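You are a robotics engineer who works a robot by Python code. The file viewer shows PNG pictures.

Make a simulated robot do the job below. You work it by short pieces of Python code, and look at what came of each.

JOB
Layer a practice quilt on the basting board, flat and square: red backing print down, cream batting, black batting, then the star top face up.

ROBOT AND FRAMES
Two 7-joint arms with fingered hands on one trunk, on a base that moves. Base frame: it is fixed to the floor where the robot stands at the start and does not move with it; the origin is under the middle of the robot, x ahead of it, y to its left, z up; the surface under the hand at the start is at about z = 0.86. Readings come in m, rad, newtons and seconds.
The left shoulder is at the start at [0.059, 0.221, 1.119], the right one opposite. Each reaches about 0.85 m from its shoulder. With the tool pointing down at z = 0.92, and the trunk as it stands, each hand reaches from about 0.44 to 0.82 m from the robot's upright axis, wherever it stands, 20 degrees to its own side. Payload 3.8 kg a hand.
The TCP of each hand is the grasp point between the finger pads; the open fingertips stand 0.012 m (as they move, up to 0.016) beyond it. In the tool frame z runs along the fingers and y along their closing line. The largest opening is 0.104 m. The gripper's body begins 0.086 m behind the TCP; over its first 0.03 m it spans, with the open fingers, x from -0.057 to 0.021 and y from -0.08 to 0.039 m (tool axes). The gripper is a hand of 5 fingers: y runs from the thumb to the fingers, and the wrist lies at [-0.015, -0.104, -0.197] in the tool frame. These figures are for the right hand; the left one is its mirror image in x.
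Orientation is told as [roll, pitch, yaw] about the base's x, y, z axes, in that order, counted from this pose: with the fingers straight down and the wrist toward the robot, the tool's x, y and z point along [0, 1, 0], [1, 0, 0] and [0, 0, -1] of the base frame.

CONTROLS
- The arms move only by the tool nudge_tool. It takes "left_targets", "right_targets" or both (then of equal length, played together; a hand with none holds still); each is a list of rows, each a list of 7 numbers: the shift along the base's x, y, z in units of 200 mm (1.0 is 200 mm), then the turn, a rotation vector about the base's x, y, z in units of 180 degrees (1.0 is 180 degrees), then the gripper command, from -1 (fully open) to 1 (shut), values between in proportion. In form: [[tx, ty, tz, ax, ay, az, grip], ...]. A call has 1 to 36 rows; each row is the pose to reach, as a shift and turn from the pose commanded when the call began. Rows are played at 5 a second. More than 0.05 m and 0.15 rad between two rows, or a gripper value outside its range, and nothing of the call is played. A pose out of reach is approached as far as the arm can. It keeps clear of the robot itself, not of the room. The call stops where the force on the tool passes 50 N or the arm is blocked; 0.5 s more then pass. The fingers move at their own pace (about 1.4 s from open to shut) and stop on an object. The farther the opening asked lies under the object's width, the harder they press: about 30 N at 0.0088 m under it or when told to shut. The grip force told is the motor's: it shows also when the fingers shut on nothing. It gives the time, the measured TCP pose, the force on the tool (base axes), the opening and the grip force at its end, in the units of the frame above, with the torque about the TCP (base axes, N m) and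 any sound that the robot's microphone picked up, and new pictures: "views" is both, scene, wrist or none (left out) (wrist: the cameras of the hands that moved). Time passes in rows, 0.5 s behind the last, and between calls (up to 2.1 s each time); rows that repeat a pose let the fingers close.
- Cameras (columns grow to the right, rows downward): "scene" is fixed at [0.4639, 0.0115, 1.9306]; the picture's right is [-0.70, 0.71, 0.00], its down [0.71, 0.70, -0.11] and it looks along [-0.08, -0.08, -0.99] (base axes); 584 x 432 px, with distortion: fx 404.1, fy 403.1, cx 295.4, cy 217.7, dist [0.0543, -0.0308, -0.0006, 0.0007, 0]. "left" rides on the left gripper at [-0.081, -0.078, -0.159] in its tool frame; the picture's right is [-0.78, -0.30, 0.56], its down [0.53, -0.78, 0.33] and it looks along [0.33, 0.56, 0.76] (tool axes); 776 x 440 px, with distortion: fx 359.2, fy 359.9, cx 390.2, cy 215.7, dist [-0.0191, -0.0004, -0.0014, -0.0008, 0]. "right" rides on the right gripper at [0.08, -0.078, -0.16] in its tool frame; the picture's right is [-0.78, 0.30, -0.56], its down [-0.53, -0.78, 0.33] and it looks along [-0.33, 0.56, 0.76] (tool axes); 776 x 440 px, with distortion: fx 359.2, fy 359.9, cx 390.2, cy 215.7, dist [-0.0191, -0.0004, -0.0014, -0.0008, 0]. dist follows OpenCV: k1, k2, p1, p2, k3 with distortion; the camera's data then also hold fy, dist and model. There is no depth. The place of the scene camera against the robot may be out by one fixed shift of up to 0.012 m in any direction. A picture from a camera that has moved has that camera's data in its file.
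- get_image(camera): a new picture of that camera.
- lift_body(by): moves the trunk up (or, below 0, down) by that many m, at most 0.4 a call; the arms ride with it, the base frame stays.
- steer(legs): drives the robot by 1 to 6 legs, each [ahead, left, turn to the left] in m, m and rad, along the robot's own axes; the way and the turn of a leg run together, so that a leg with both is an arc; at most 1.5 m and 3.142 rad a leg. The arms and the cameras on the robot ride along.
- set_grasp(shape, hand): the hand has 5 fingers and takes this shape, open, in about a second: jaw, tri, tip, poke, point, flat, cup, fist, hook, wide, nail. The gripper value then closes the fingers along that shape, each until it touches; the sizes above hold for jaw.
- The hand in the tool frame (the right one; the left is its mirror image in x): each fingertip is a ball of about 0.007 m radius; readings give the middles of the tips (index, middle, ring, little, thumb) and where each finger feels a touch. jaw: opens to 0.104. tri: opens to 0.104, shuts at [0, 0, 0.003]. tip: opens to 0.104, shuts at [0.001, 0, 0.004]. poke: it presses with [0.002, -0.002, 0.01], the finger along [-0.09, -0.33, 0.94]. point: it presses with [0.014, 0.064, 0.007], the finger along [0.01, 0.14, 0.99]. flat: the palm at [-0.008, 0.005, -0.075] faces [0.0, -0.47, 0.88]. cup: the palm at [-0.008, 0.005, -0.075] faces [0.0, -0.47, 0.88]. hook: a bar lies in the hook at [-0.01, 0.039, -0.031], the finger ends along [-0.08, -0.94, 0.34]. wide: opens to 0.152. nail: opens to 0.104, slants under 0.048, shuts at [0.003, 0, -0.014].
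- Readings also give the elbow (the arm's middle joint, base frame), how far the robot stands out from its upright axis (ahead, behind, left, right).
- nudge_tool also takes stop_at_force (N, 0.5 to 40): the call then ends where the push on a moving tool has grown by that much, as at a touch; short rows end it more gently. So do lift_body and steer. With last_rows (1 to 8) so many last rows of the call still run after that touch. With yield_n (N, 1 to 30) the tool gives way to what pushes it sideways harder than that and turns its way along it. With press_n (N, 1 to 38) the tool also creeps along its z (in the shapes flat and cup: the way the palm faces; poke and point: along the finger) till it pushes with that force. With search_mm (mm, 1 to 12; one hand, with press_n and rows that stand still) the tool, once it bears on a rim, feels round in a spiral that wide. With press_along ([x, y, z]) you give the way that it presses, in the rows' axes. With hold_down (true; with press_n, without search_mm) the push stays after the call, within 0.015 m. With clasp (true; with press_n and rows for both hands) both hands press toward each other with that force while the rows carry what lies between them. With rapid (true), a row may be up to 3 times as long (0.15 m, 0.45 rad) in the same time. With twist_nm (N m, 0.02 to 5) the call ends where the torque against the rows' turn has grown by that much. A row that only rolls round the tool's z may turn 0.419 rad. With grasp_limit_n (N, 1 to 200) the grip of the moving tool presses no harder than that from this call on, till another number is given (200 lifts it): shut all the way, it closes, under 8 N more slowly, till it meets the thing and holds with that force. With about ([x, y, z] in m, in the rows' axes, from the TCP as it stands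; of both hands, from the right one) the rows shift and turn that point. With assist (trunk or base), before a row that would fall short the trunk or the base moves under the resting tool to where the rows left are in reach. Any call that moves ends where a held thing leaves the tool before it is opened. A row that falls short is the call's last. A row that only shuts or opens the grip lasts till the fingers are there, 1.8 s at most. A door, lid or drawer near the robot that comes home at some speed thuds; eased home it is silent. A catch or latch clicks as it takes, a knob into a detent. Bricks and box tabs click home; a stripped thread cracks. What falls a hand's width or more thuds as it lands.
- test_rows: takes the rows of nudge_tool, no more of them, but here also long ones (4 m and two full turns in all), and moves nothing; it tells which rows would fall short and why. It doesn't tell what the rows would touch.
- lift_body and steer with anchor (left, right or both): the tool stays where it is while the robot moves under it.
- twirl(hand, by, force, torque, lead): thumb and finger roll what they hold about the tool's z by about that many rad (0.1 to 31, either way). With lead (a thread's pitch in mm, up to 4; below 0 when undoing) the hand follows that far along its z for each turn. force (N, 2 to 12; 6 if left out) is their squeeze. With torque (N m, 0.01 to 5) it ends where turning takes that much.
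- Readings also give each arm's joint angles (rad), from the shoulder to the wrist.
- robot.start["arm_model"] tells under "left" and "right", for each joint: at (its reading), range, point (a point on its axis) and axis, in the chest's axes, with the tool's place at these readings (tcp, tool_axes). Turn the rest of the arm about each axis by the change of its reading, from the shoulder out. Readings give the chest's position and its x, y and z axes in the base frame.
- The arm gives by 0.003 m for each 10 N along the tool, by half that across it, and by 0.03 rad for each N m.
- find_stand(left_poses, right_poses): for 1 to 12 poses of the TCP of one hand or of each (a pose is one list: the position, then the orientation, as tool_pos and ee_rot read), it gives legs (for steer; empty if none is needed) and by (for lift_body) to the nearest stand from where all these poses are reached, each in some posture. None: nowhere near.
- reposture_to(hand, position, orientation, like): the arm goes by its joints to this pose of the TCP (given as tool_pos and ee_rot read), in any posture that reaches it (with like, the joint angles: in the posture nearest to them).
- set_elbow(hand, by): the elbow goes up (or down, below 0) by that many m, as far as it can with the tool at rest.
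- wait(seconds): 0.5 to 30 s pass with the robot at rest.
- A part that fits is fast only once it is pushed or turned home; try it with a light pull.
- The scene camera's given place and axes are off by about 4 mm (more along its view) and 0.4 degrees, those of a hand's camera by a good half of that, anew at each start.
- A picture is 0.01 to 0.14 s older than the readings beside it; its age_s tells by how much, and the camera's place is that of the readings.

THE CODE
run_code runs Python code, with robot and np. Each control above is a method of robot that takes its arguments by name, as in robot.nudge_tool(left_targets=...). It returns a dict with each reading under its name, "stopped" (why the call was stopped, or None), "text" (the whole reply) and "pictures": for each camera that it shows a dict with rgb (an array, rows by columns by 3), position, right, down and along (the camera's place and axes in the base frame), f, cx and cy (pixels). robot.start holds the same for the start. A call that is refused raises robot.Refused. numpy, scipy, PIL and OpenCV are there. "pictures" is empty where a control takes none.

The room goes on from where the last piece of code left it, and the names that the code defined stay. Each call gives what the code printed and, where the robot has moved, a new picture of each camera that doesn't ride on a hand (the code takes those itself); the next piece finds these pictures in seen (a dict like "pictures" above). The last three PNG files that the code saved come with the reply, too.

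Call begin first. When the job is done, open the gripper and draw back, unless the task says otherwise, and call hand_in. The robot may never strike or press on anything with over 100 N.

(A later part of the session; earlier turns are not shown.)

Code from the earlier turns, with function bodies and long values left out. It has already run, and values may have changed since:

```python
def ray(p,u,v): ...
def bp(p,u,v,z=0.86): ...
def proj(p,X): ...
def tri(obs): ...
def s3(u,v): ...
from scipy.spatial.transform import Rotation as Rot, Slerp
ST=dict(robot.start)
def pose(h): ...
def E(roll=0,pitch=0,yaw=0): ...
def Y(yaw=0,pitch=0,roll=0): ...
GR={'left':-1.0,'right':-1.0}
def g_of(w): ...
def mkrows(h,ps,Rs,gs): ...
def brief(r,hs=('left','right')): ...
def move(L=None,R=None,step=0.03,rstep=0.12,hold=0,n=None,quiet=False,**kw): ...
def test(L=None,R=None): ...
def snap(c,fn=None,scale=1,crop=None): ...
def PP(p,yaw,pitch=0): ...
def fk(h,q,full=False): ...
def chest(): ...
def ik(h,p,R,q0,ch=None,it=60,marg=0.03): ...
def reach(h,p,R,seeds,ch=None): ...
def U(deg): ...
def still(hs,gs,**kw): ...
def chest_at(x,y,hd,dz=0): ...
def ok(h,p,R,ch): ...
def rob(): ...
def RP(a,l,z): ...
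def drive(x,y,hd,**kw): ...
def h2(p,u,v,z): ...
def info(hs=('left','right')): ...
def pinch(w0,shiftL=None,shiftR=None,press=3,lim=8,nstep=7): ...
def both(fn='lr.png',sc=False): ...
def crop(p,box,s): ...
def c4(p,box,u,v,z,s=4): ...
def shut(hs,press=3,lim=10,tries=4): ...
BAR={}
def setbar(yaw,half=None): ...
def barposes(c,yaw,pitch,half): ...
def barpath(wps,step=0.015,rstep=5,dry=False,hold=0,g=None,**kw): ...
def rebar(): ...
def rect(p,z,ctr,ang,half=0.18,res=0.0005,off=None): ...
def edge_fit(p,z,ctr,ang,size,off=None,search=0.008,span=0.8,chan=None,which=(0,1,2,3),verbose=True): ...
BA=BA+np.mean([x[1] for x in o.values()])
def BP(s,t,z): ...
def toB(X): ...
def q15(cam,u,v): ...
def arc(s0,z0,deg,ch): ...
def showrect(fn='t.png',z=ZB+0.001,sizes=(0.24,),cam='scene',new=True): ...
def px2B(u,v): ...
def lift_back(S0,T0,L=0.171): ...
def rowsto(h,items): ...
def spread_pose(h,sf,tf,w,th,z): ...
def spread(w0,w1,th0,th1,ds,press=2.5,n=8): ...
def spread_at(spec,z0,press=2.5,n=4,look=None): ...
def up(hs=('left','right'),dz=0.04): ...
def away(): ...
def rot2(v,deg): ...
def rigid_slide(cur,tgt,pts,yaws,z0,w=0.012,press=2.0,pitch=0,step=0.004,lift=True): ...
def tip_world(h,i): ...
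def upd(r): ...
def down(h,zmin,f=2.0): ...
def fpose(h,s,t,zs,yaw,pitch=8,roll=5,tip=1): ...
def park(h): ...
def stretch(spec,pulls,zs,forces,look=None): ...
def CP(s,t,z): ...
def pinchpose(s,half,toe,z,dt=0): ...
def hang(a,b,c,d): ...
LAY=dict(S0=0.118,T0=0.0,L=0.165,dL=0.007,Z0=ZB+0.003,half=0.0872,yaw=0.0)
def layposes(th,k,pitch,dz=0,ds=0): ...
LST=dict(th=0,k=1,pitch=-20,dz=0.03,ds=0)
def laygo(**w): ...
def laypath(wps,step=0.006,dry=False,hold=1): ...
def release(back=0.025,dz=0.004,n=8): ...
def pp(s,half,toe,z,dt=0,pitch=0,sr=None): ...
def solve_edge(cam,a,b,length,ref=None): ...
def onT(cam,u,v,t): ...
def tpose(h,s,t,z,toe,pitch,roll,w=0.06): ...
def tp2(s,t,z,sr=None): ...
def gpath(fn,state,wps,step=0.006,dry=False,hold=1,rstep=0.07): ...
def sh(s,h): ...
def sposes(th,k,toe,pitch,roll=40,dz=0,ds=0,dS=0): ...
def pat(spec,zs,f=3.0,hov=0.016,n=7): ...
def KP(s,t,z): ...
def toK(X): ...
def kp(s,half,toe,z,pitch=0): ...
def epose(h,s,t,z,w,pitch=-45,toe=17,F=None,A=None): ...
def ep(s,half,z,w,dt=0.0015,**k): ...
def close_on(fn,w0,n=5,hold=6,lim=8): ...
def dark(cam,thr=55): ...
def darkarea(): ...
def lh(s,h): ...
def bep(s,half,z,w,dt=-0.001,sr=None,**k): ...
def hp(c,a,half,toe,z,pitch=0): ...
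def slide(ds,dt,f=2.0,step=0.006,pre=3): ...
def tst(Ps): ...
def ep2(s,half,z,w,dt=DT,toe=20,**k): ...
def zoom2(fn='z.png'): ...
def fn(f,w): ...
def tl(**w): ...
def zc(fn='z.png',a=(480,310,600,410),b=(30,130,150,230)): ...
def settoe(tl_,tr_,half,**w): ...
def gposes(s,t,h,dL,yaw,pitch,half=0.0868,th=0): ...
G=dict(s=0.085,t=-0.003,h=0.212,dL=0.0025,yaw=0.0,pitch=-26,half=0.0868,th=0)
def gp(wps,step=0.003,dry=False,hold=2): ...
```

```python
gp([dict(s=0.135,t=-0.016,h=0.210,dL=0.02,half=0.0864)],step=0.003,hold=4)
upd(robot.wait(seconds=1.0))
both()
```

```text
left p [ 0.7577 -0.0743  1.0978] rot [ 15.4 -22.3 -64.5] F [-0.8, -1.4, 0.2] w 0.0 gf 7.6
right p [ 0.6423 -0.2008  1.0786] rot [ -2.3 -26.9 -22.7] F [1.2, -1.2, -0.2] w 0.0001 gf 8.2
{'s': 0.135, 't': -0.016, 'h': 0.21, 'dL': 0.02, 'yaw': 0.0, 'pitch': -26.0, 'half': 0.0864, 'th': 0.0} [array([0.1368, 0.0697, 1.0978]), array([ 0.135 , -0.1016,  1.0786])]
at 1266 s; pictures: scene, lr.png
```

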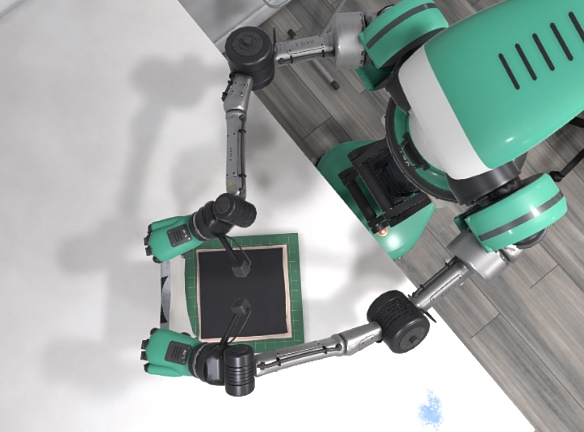

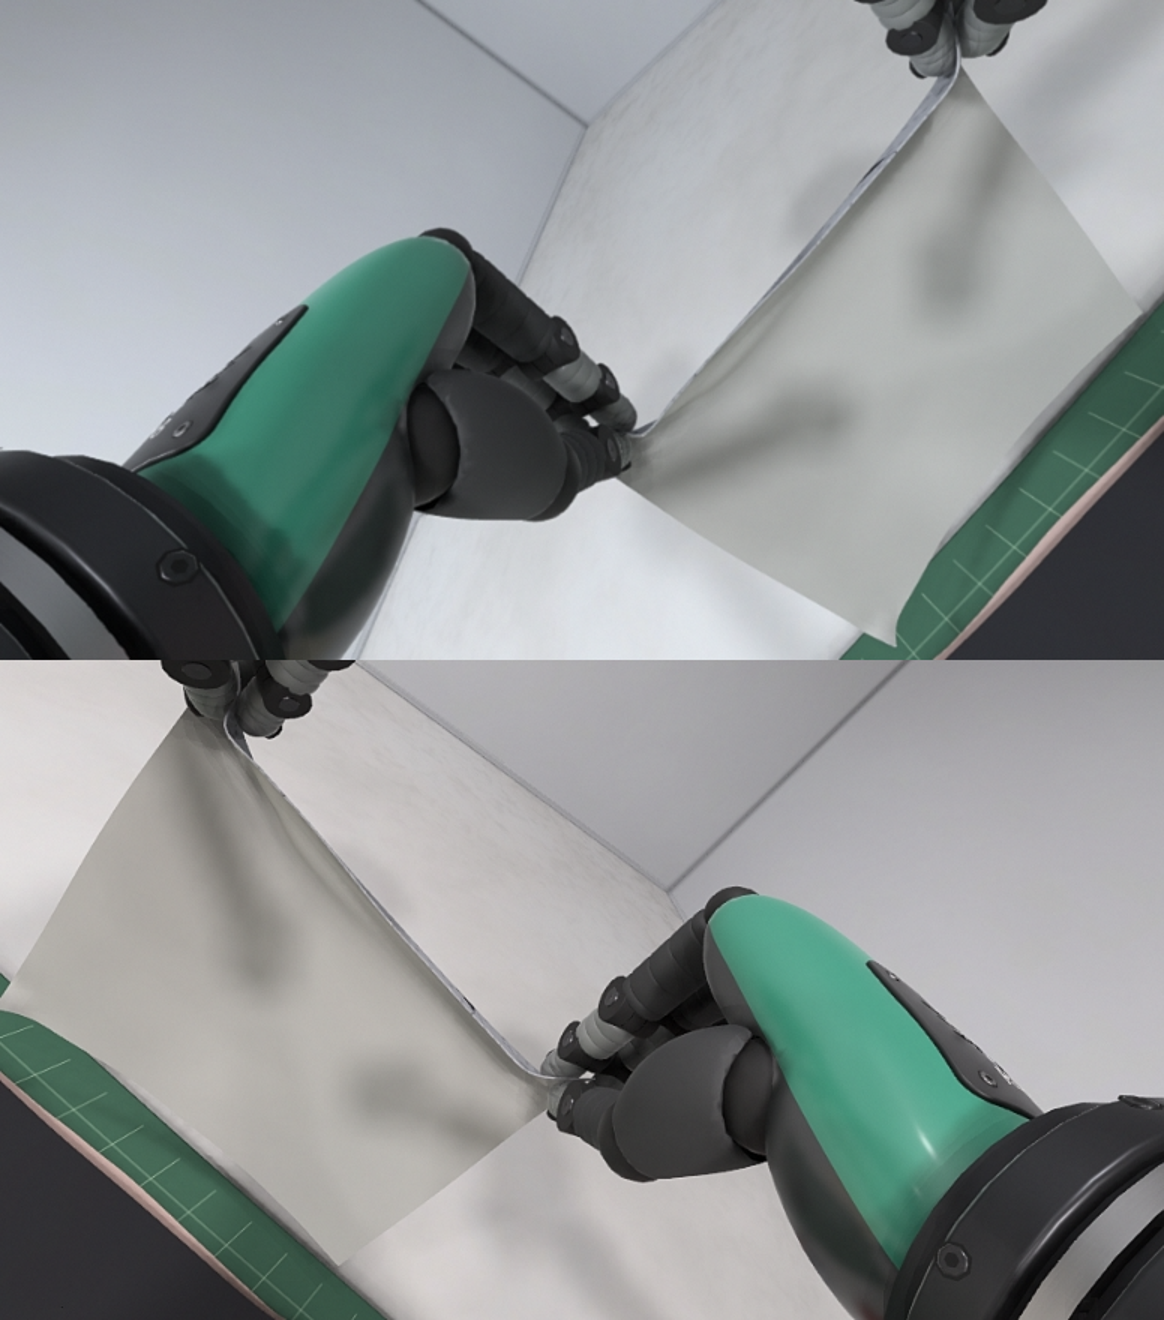

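```python
print(toB(tri([q15('left',896,647),q15('right',-6,1010)])),toB(tri([q15('left',1143,313),q15('right',339,1266)])))
gp([dict(h=0.194),dict(s=0.128,h=0.190),dict(s=0.118,h=0.187)],step=0.002)
both()
```

```text
[0.1118 0.0927 0.9138] [ 0.138  -0.0936  0.8992]
left p [ 0.7432 -0.0602  1.0721] rot [ 15.1 -22.3 -63.9] F [-1.2, -0.2, -0.2] w 0.0 gf 8.2
right p [ 0.6295 -0.1898  1.0524] rot [ -2.3 -27.  -22.9] F [0.3, 1.7, 0.0] w 0.0001 gf 8.0
{'s': 0.118, 't': -0.016, 'h': 0.187, 'dL': 0.02, 'yaw': 0.0, 'pitch': -26.0, 'half': 0.0864, 'th': 0.0} [array([0.1166, 0.0705, 1.0721]), array([ 0.1181, -0.1019,  1.0524])]
at 1270 s; pictures: scene, lr.png
```

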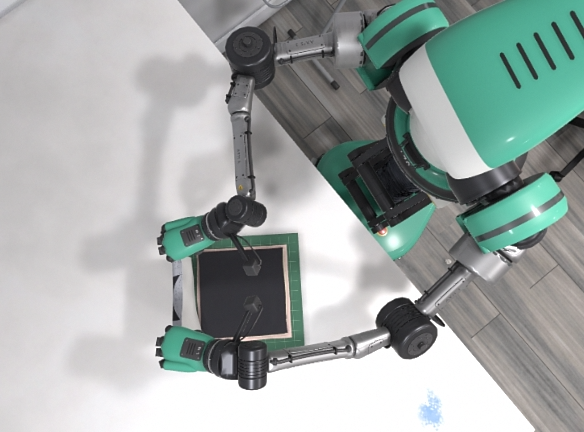

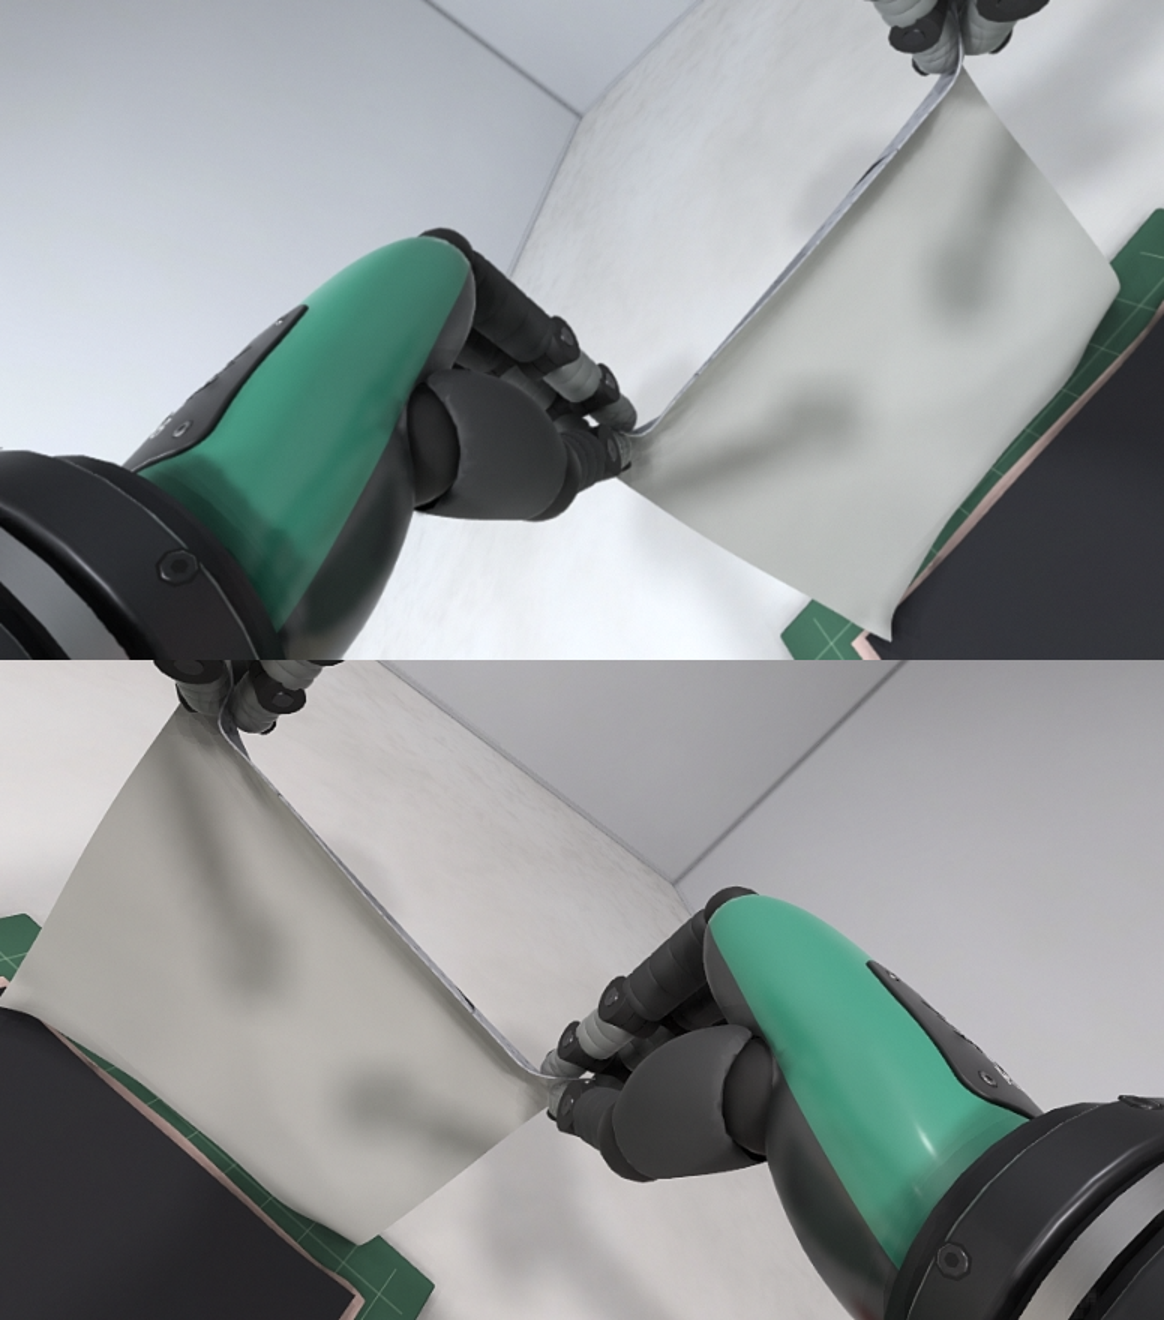

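```python
gp([dict(s=0.126,t=-0.021,h=0.180,dL=0.032,yaw=-8)],step=0.002)
both()
```

```text
left p [ 0.7544 -0.0794  1.074 ] rot [ 19.5 -20.6 -74. ] F [0.9, -1.1, -0.5] w 0.0 gf 8.3
right p [ 0.6252 -0.1903  1.0412] rot [  1.  -27.8 -32.4] F [0.4, 0.5, 0.8] w 0.0001 gf 8.1
{'s': 0.126, 't': -0.021, 'h': 0.18, 'dL': 0.032, 'yaw': -8.0, 'pitch': -26.0, 'half': 0.0864, 'th': 0.0} [array([0.1377, 0.0637, 1.074 ]), array([ 0.1153, -0.1051,  1.0412])]
at 1273 s; pictures: scene, lr.png
```

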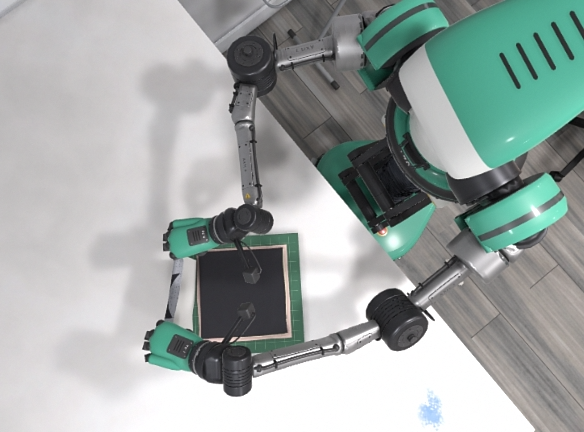

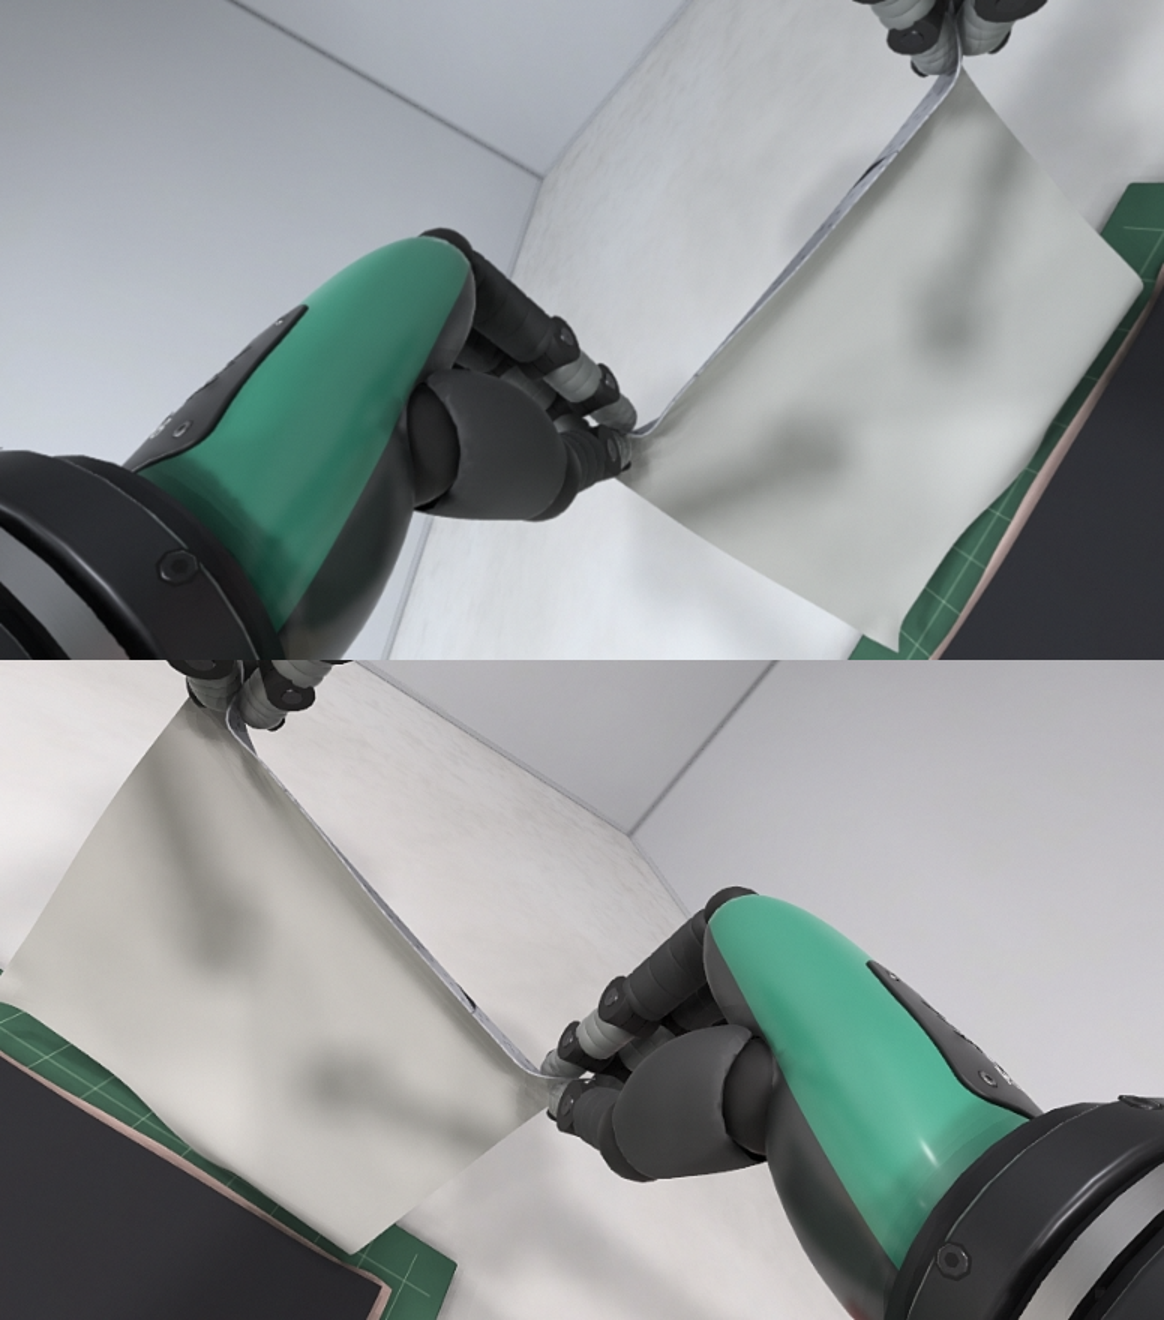

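```python
gp([dict(s=0.122,h=0.174,dL=0.034,yaw=-8,pitch=-23)],step=0.0015)
both();zc('z.png',a=(530,340,650,440),b=(0,170,120,270))
```

```text
left p [ 0.7515 -0.0783  1.068 ] rot [ 18.4 -17.6 -73.2] F [-0.4, -0.6, 0.3] w 0.0 gf 8.5
right p [ 0.6206 -0.1869  1.0353] rot [  3.3 -24.9 -32.8] F [-0.5, -0.2, 0.7] w 0.0001 gf 7.9
{'s': 0.122, 't': -0.021, 'h': 0.174, 'dL': 0.034, 'yaw': -8.0, 'pitch': -23.0, 'half': 0.0864, 'th': 0.0} [array([0.1348, 0.0625, 1.068 ]), array([ 0.1096, -0.1057,  1.0353])]
at 1275 s; pictures: scene, lr.png, z.png
```

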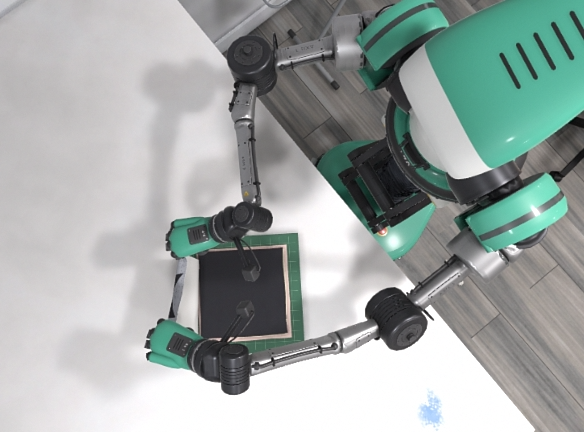

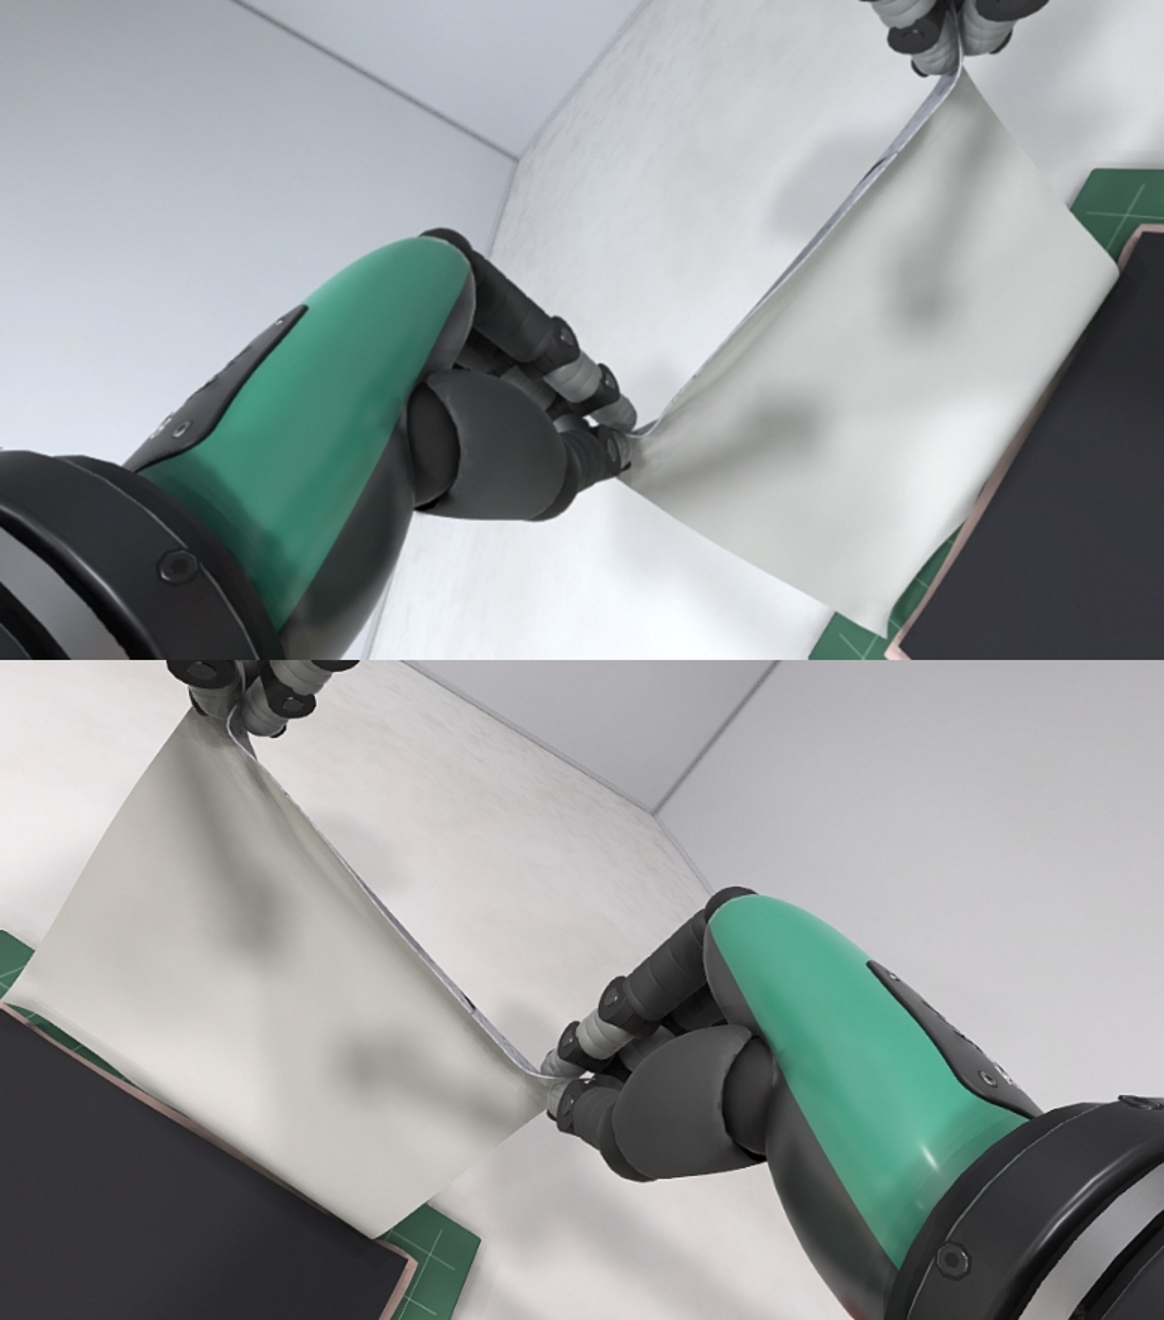

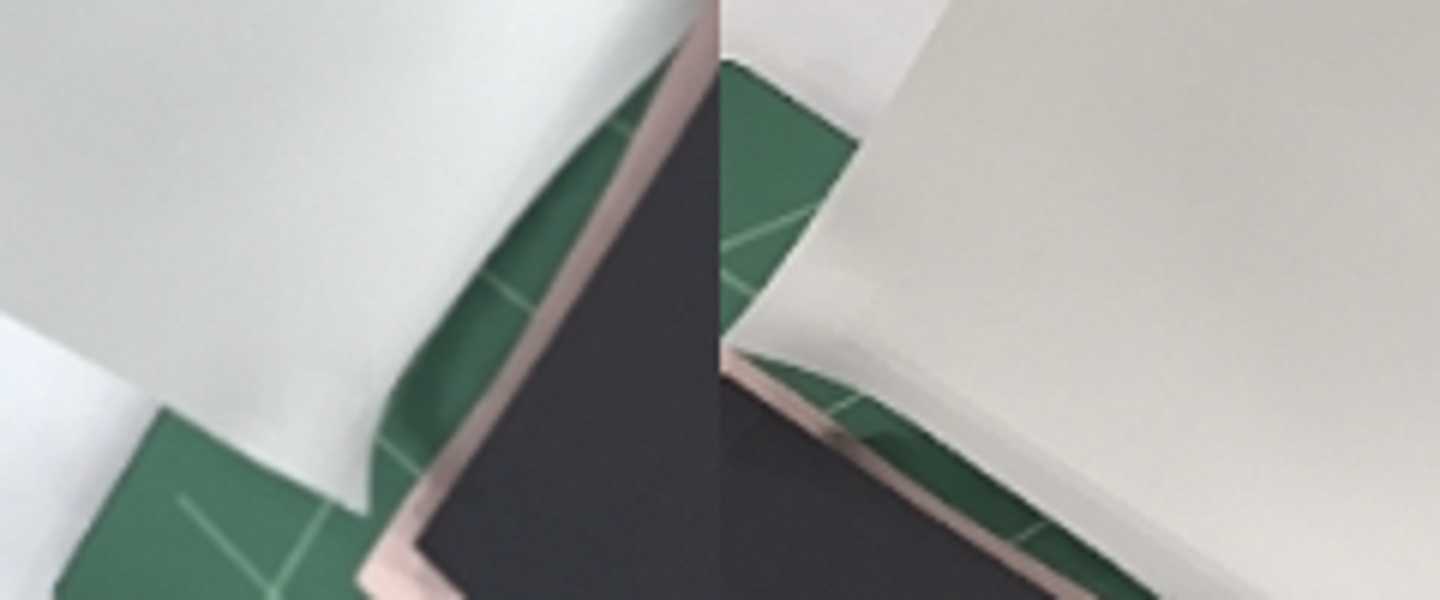

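```python
gp([dict(s=0.118,h=0.168,dL=0.034,yaw=-8,pitch=-21)],step=0.0015)
both();zc('z.png',a=(510,330,630,430),b=(0,170,120,270))
```

```text
left p [ 0.7471 -0.0743  1.0613] rot [ 17.8 -16.3 -72.3] F [-0.5, -0.7, -0.1] w 0.0 gf 7.8
right p [ 0.6184 -0.1822  1.0277] rot [  4.  -23.2 -32.7] F [-0.4, 0.1, 0.4] w 0.0001 gf 8.1
{'s': 0.118, 't': -0.021, 'h': 0.168, 'dL': 0.034, 'yaw': -8.0, 'pitch': -21.0, 'half': 0.0864, 'th': 0.0} [array([0.1289, 0.0626, 1.0613]), array([ 0.1048, -0.1036,  1.0277])]
at 1277 s; pictures: scene, lr.png, z.png
```

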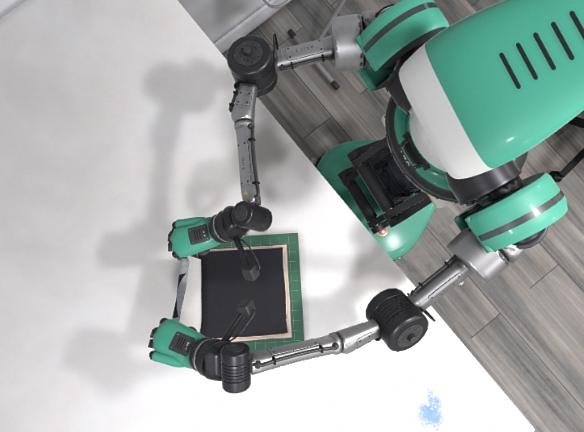

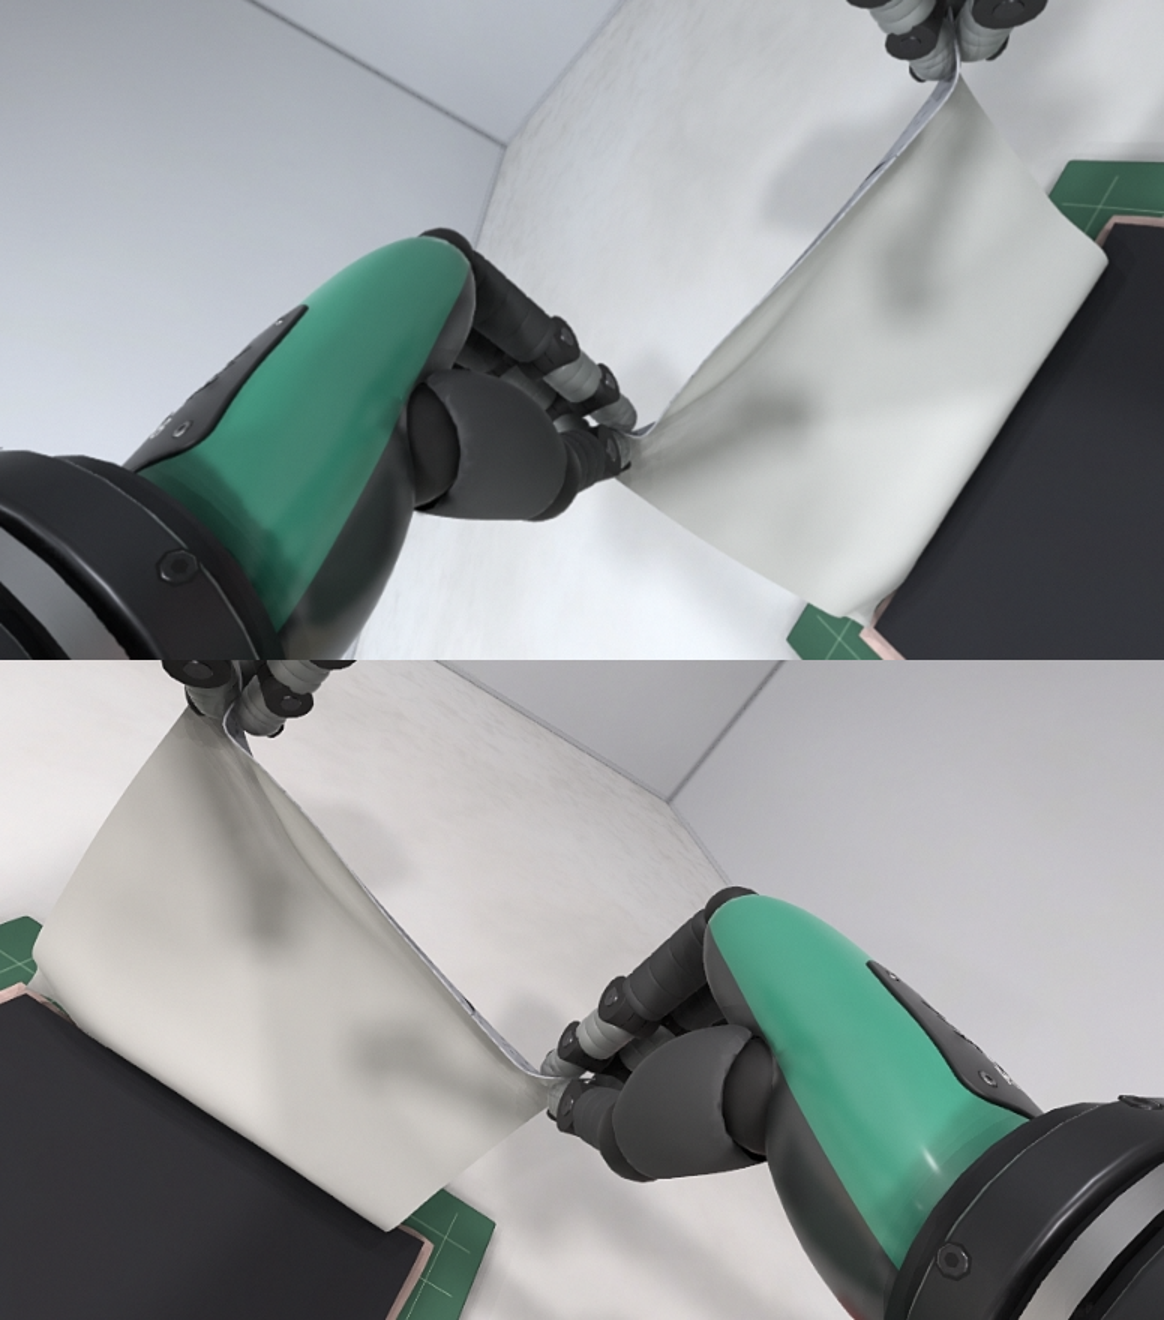

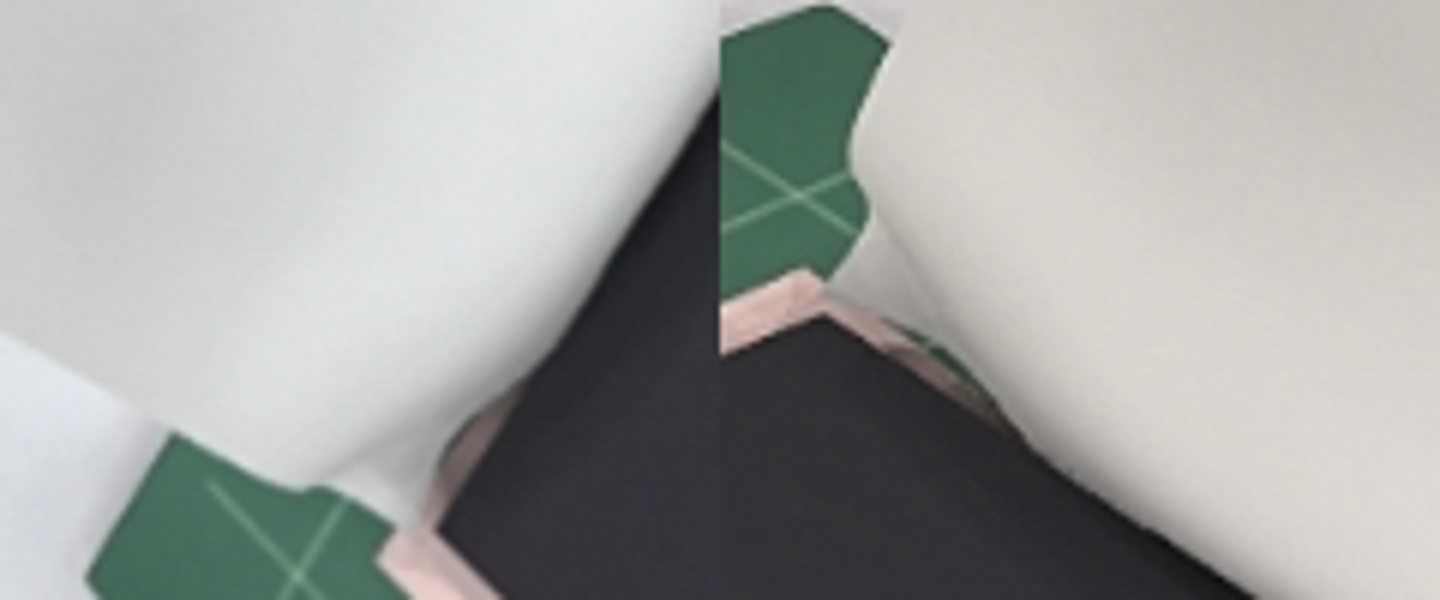

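```python
def lr(sl,zl,sr,zr,**k):
    d=dict(s=(sl+sr)/2,h=(zl+zr)/2-0.877,dL=zl-zr,yaw=-np.degrees(np.arcsin((sl-sr)/0.17))); d.update(k); return d
gp([lr(0.112,1.068,0.092,1.031),lr(0.085,1.067,0.072,1.028)],step=0.002)
both();zc('z.png',a=(500,320,620,420),b=(0,150,120,250))
```

```text
left p [ 0.7148 -0.0453  1.0665] rot [ 19.  -15.4 -69. ] F [-0.3, -0.3, 0.2] w 0.0 gf 8.3
right p [ 0.5936 -0.1634  1.0301] rot [  5.  -24.1 -29.7] F [0.6, 0.1, -0.1] w 0.0001 gf 7.6
{'s': 0.0785, 't': -0.021, 'h': 0.1705, 'dL': 0.039, 'yaw': -4.3857, 'pitch': -21.0, 'half': 0.0864, 'th': 0.0} [array([0.0855, 0.0627, 1.0665]), array([ 0.0738, -0.1061,  1.0301])]
at 1283 s; pictures: scene, lr.png, z.png
```

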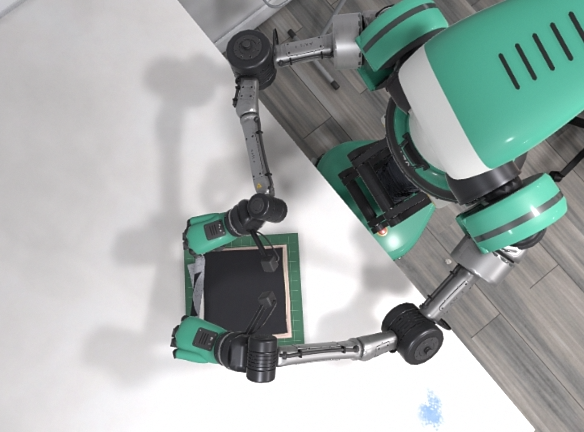

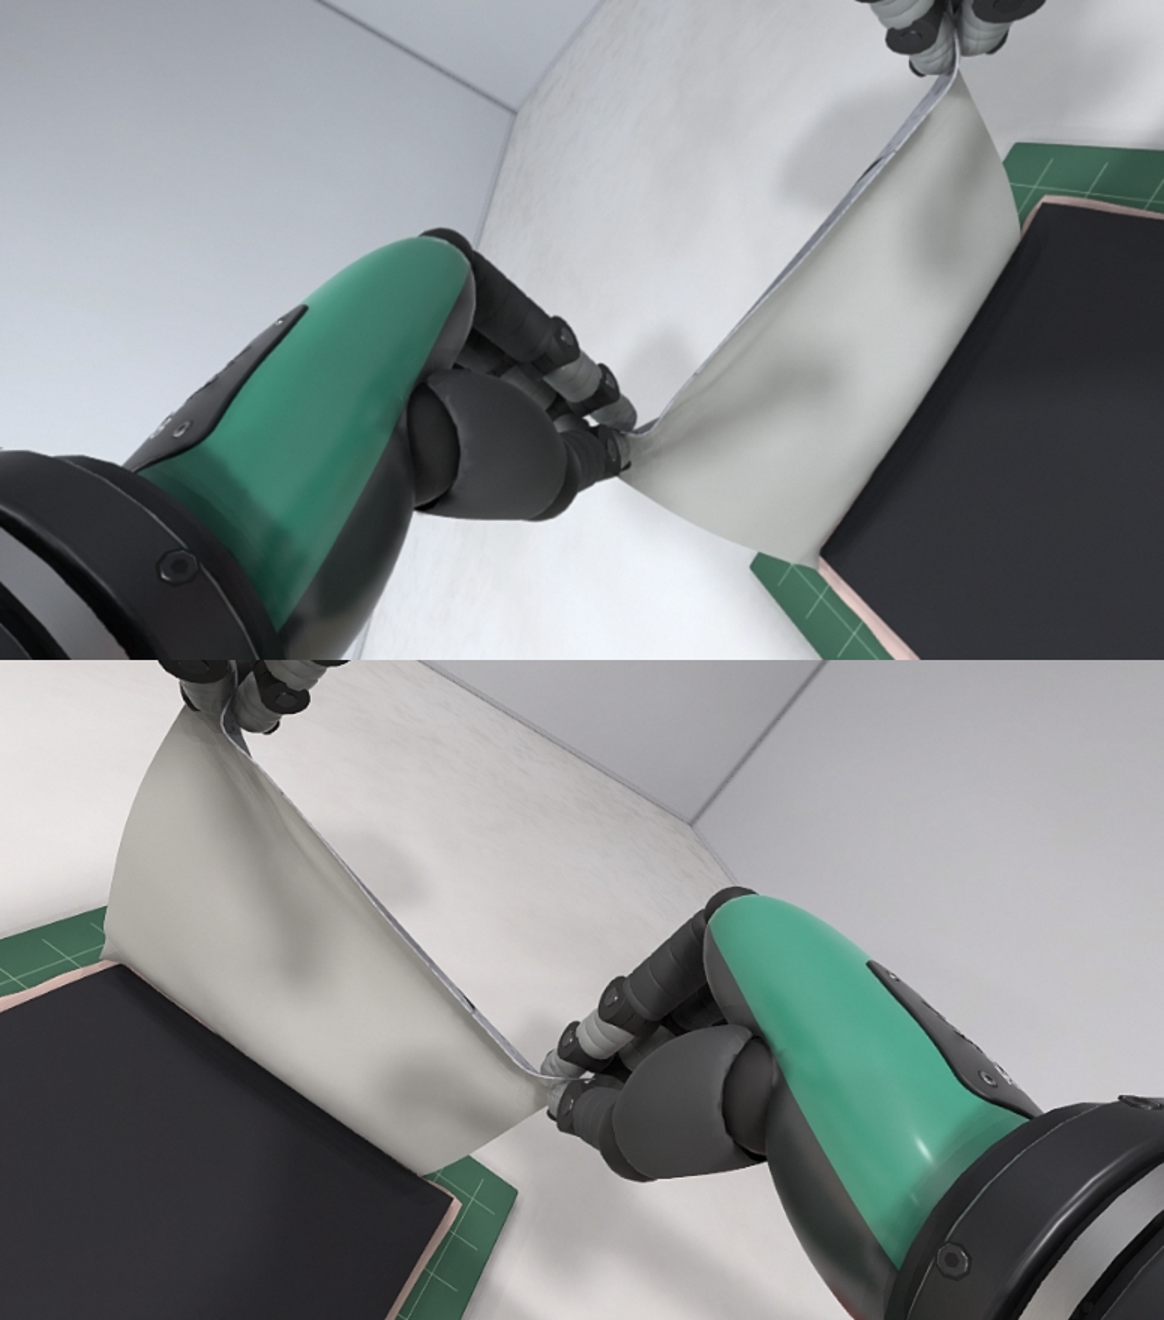

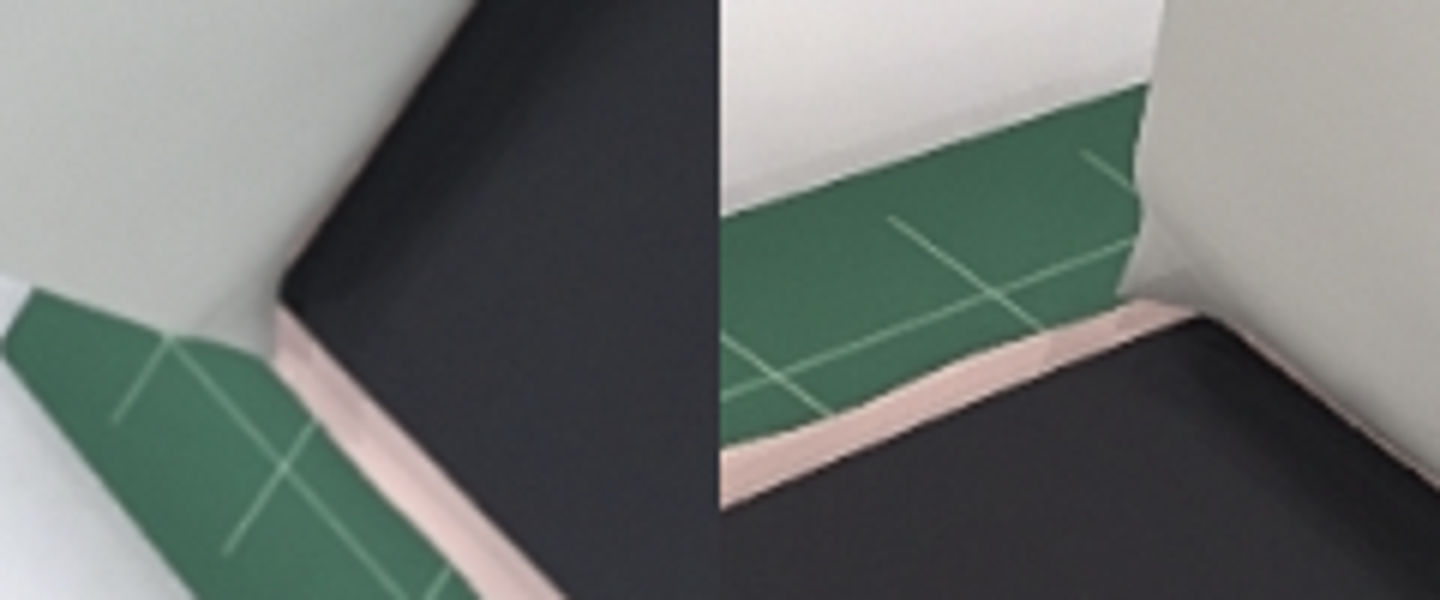

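```python
gp([lr(0.050,1.056,0.040,1.018,t=-0.036,th=12)],step=0.002)
both();zc('z.png',a=(450,280,570,380),b=(60,110,180,210))
showrect('t.png',z=0.875,sizes=(0.2,))
```

```text
left p [ 0.6765 -0.0292  1.0543] rot [ 19.  -15.4 -65.4] F [-1.5, 0.3, 0.5] w 0.0 gf 7.8
right p [ 0.5608 -0.153   1.0179] rot [  5.1 -24.  -26. ] F [0.8, -0.4, 0.0] w 0.0001 gf 7.5
{'s': 0.045, 't': -0.036, 'h': 0.16, 'dL': 0.038, 'yaw': -3.3723, 'pitch': -21.0, 'half': 0.0864, 'th': 12.0} [array([0.0462, 0.0492, 1.0543]), array([ 0.0424, -0.1202,  1.0179])]
at 1288 s; pictures: scene, lr.png, z.png, t.png
```

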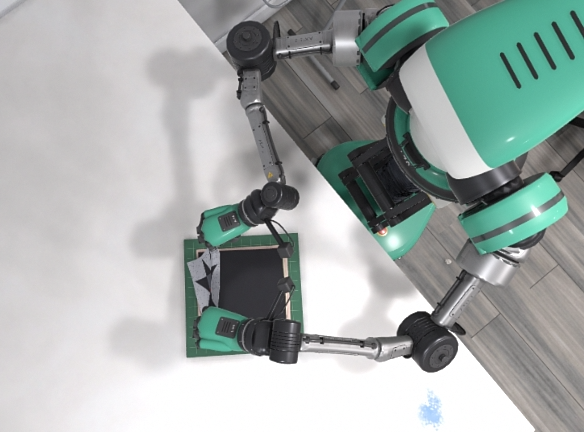

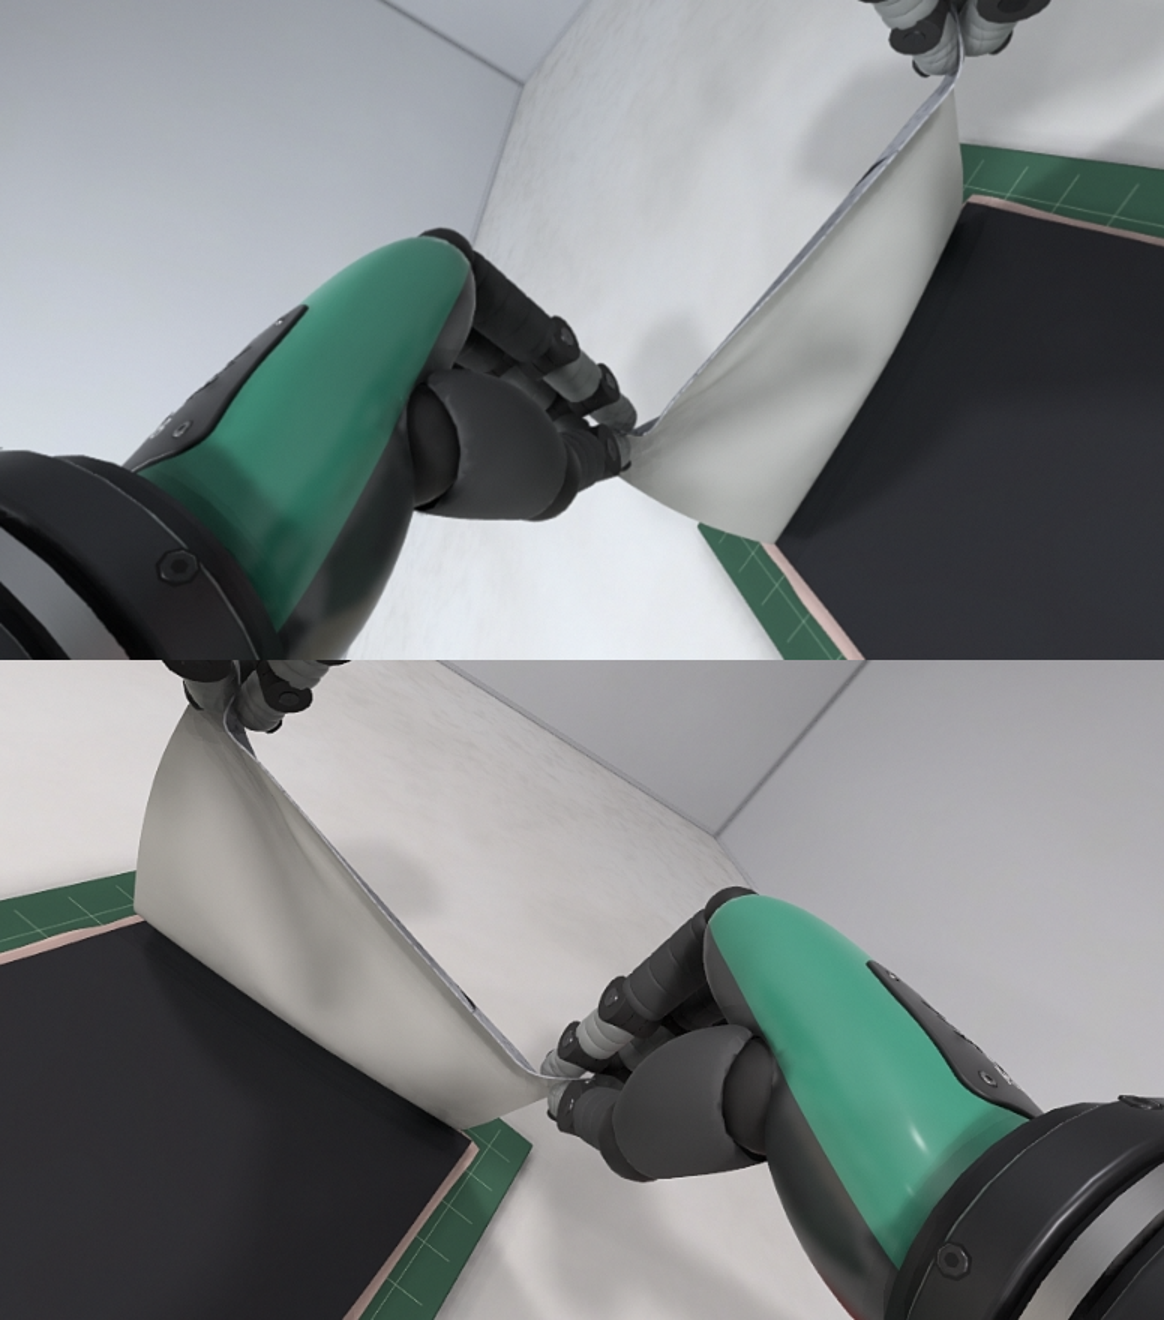

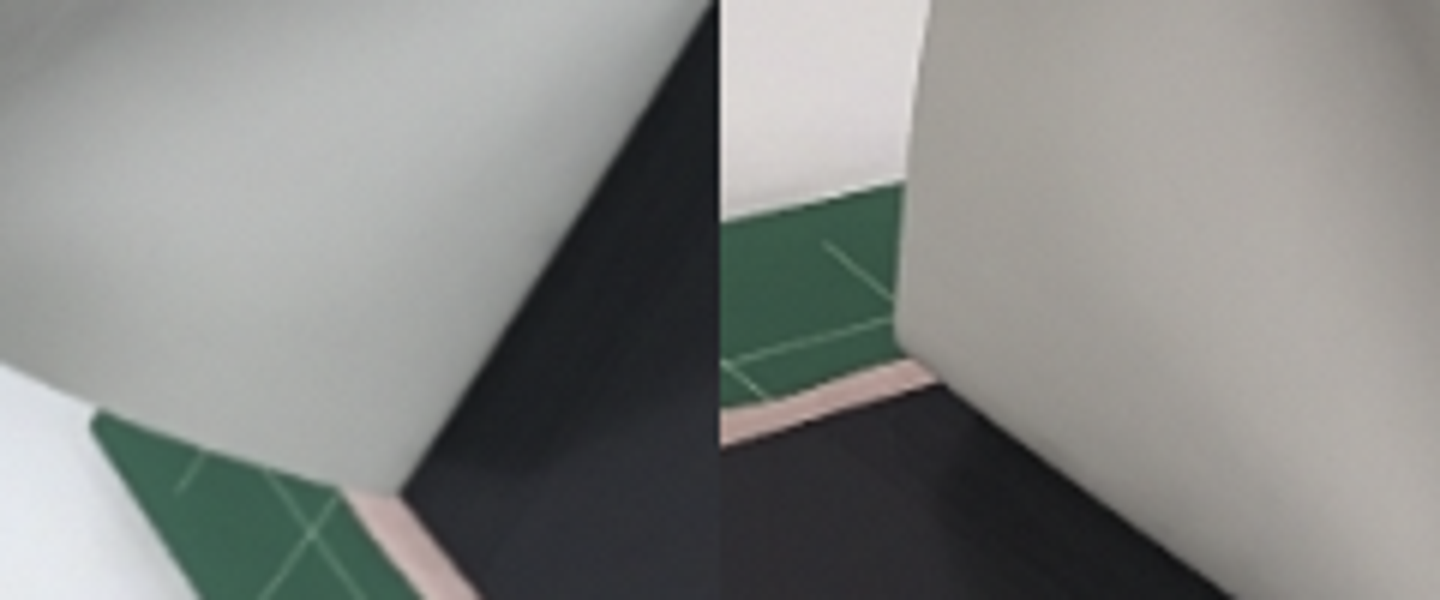

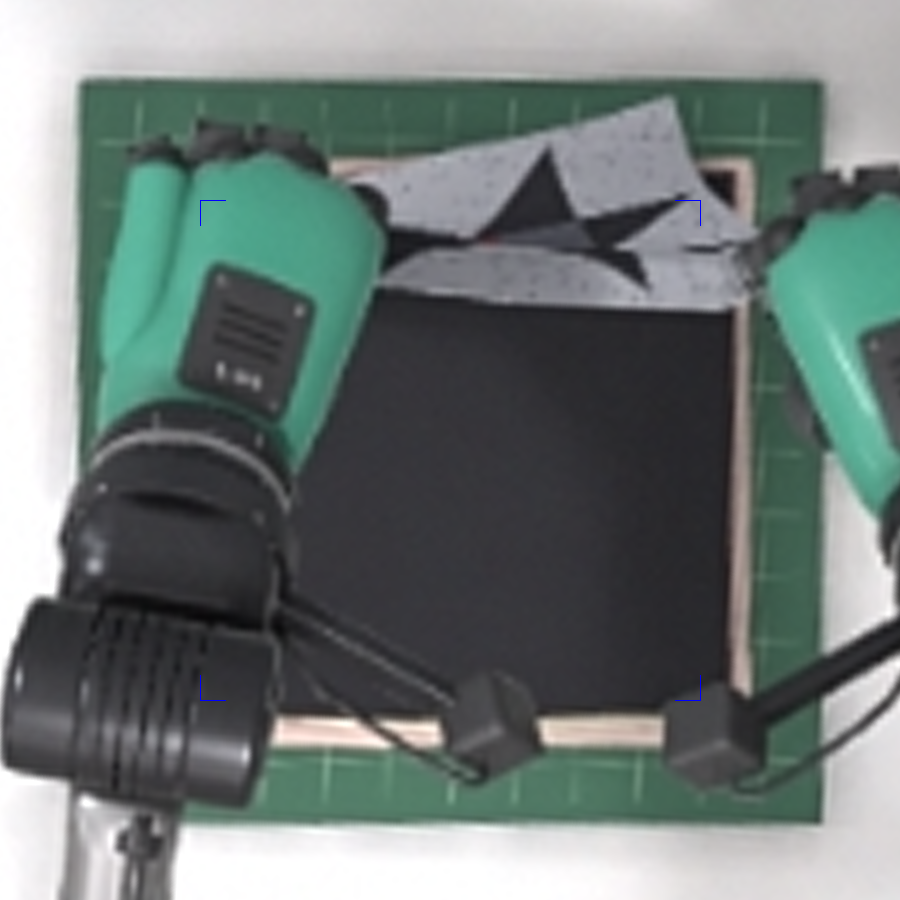

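```python
gp([lr(0.053,1.046,0.042,1.024,t=-0.028),lr(0.053,1.044,0.046,1.042,t=-0.014)],step=0.002)
both()
showrect('t.png',z=0.875,sizes=(0.2,))
```

```text
left p [ 0.695  -0.0155  1.0443] rot [  7.4 -19.9 -63.7] F [0.5, -1.7, 1.0] w 0.0 gf 8.3
right p [ 0.5774 -0.1406  1.0415] rot [ -6.7 -19.9 -22.6] F [0.0, 0.2, -0.2] w 0.0001 gf 8.0
{'s': 0.0495, 't': -0.014, 'h': 0.166, 'dL': 0.002, 'yaw': -2.3599, 'pitch': -21.0, 'half': 0.0864, 'th': 12.0} [array([0.0508, 0.0717, 1.0443]), array([ 0.0465, -0.0999,  1.0415])]
at 1292 s; pictures: scene, lr.png, t.png
```

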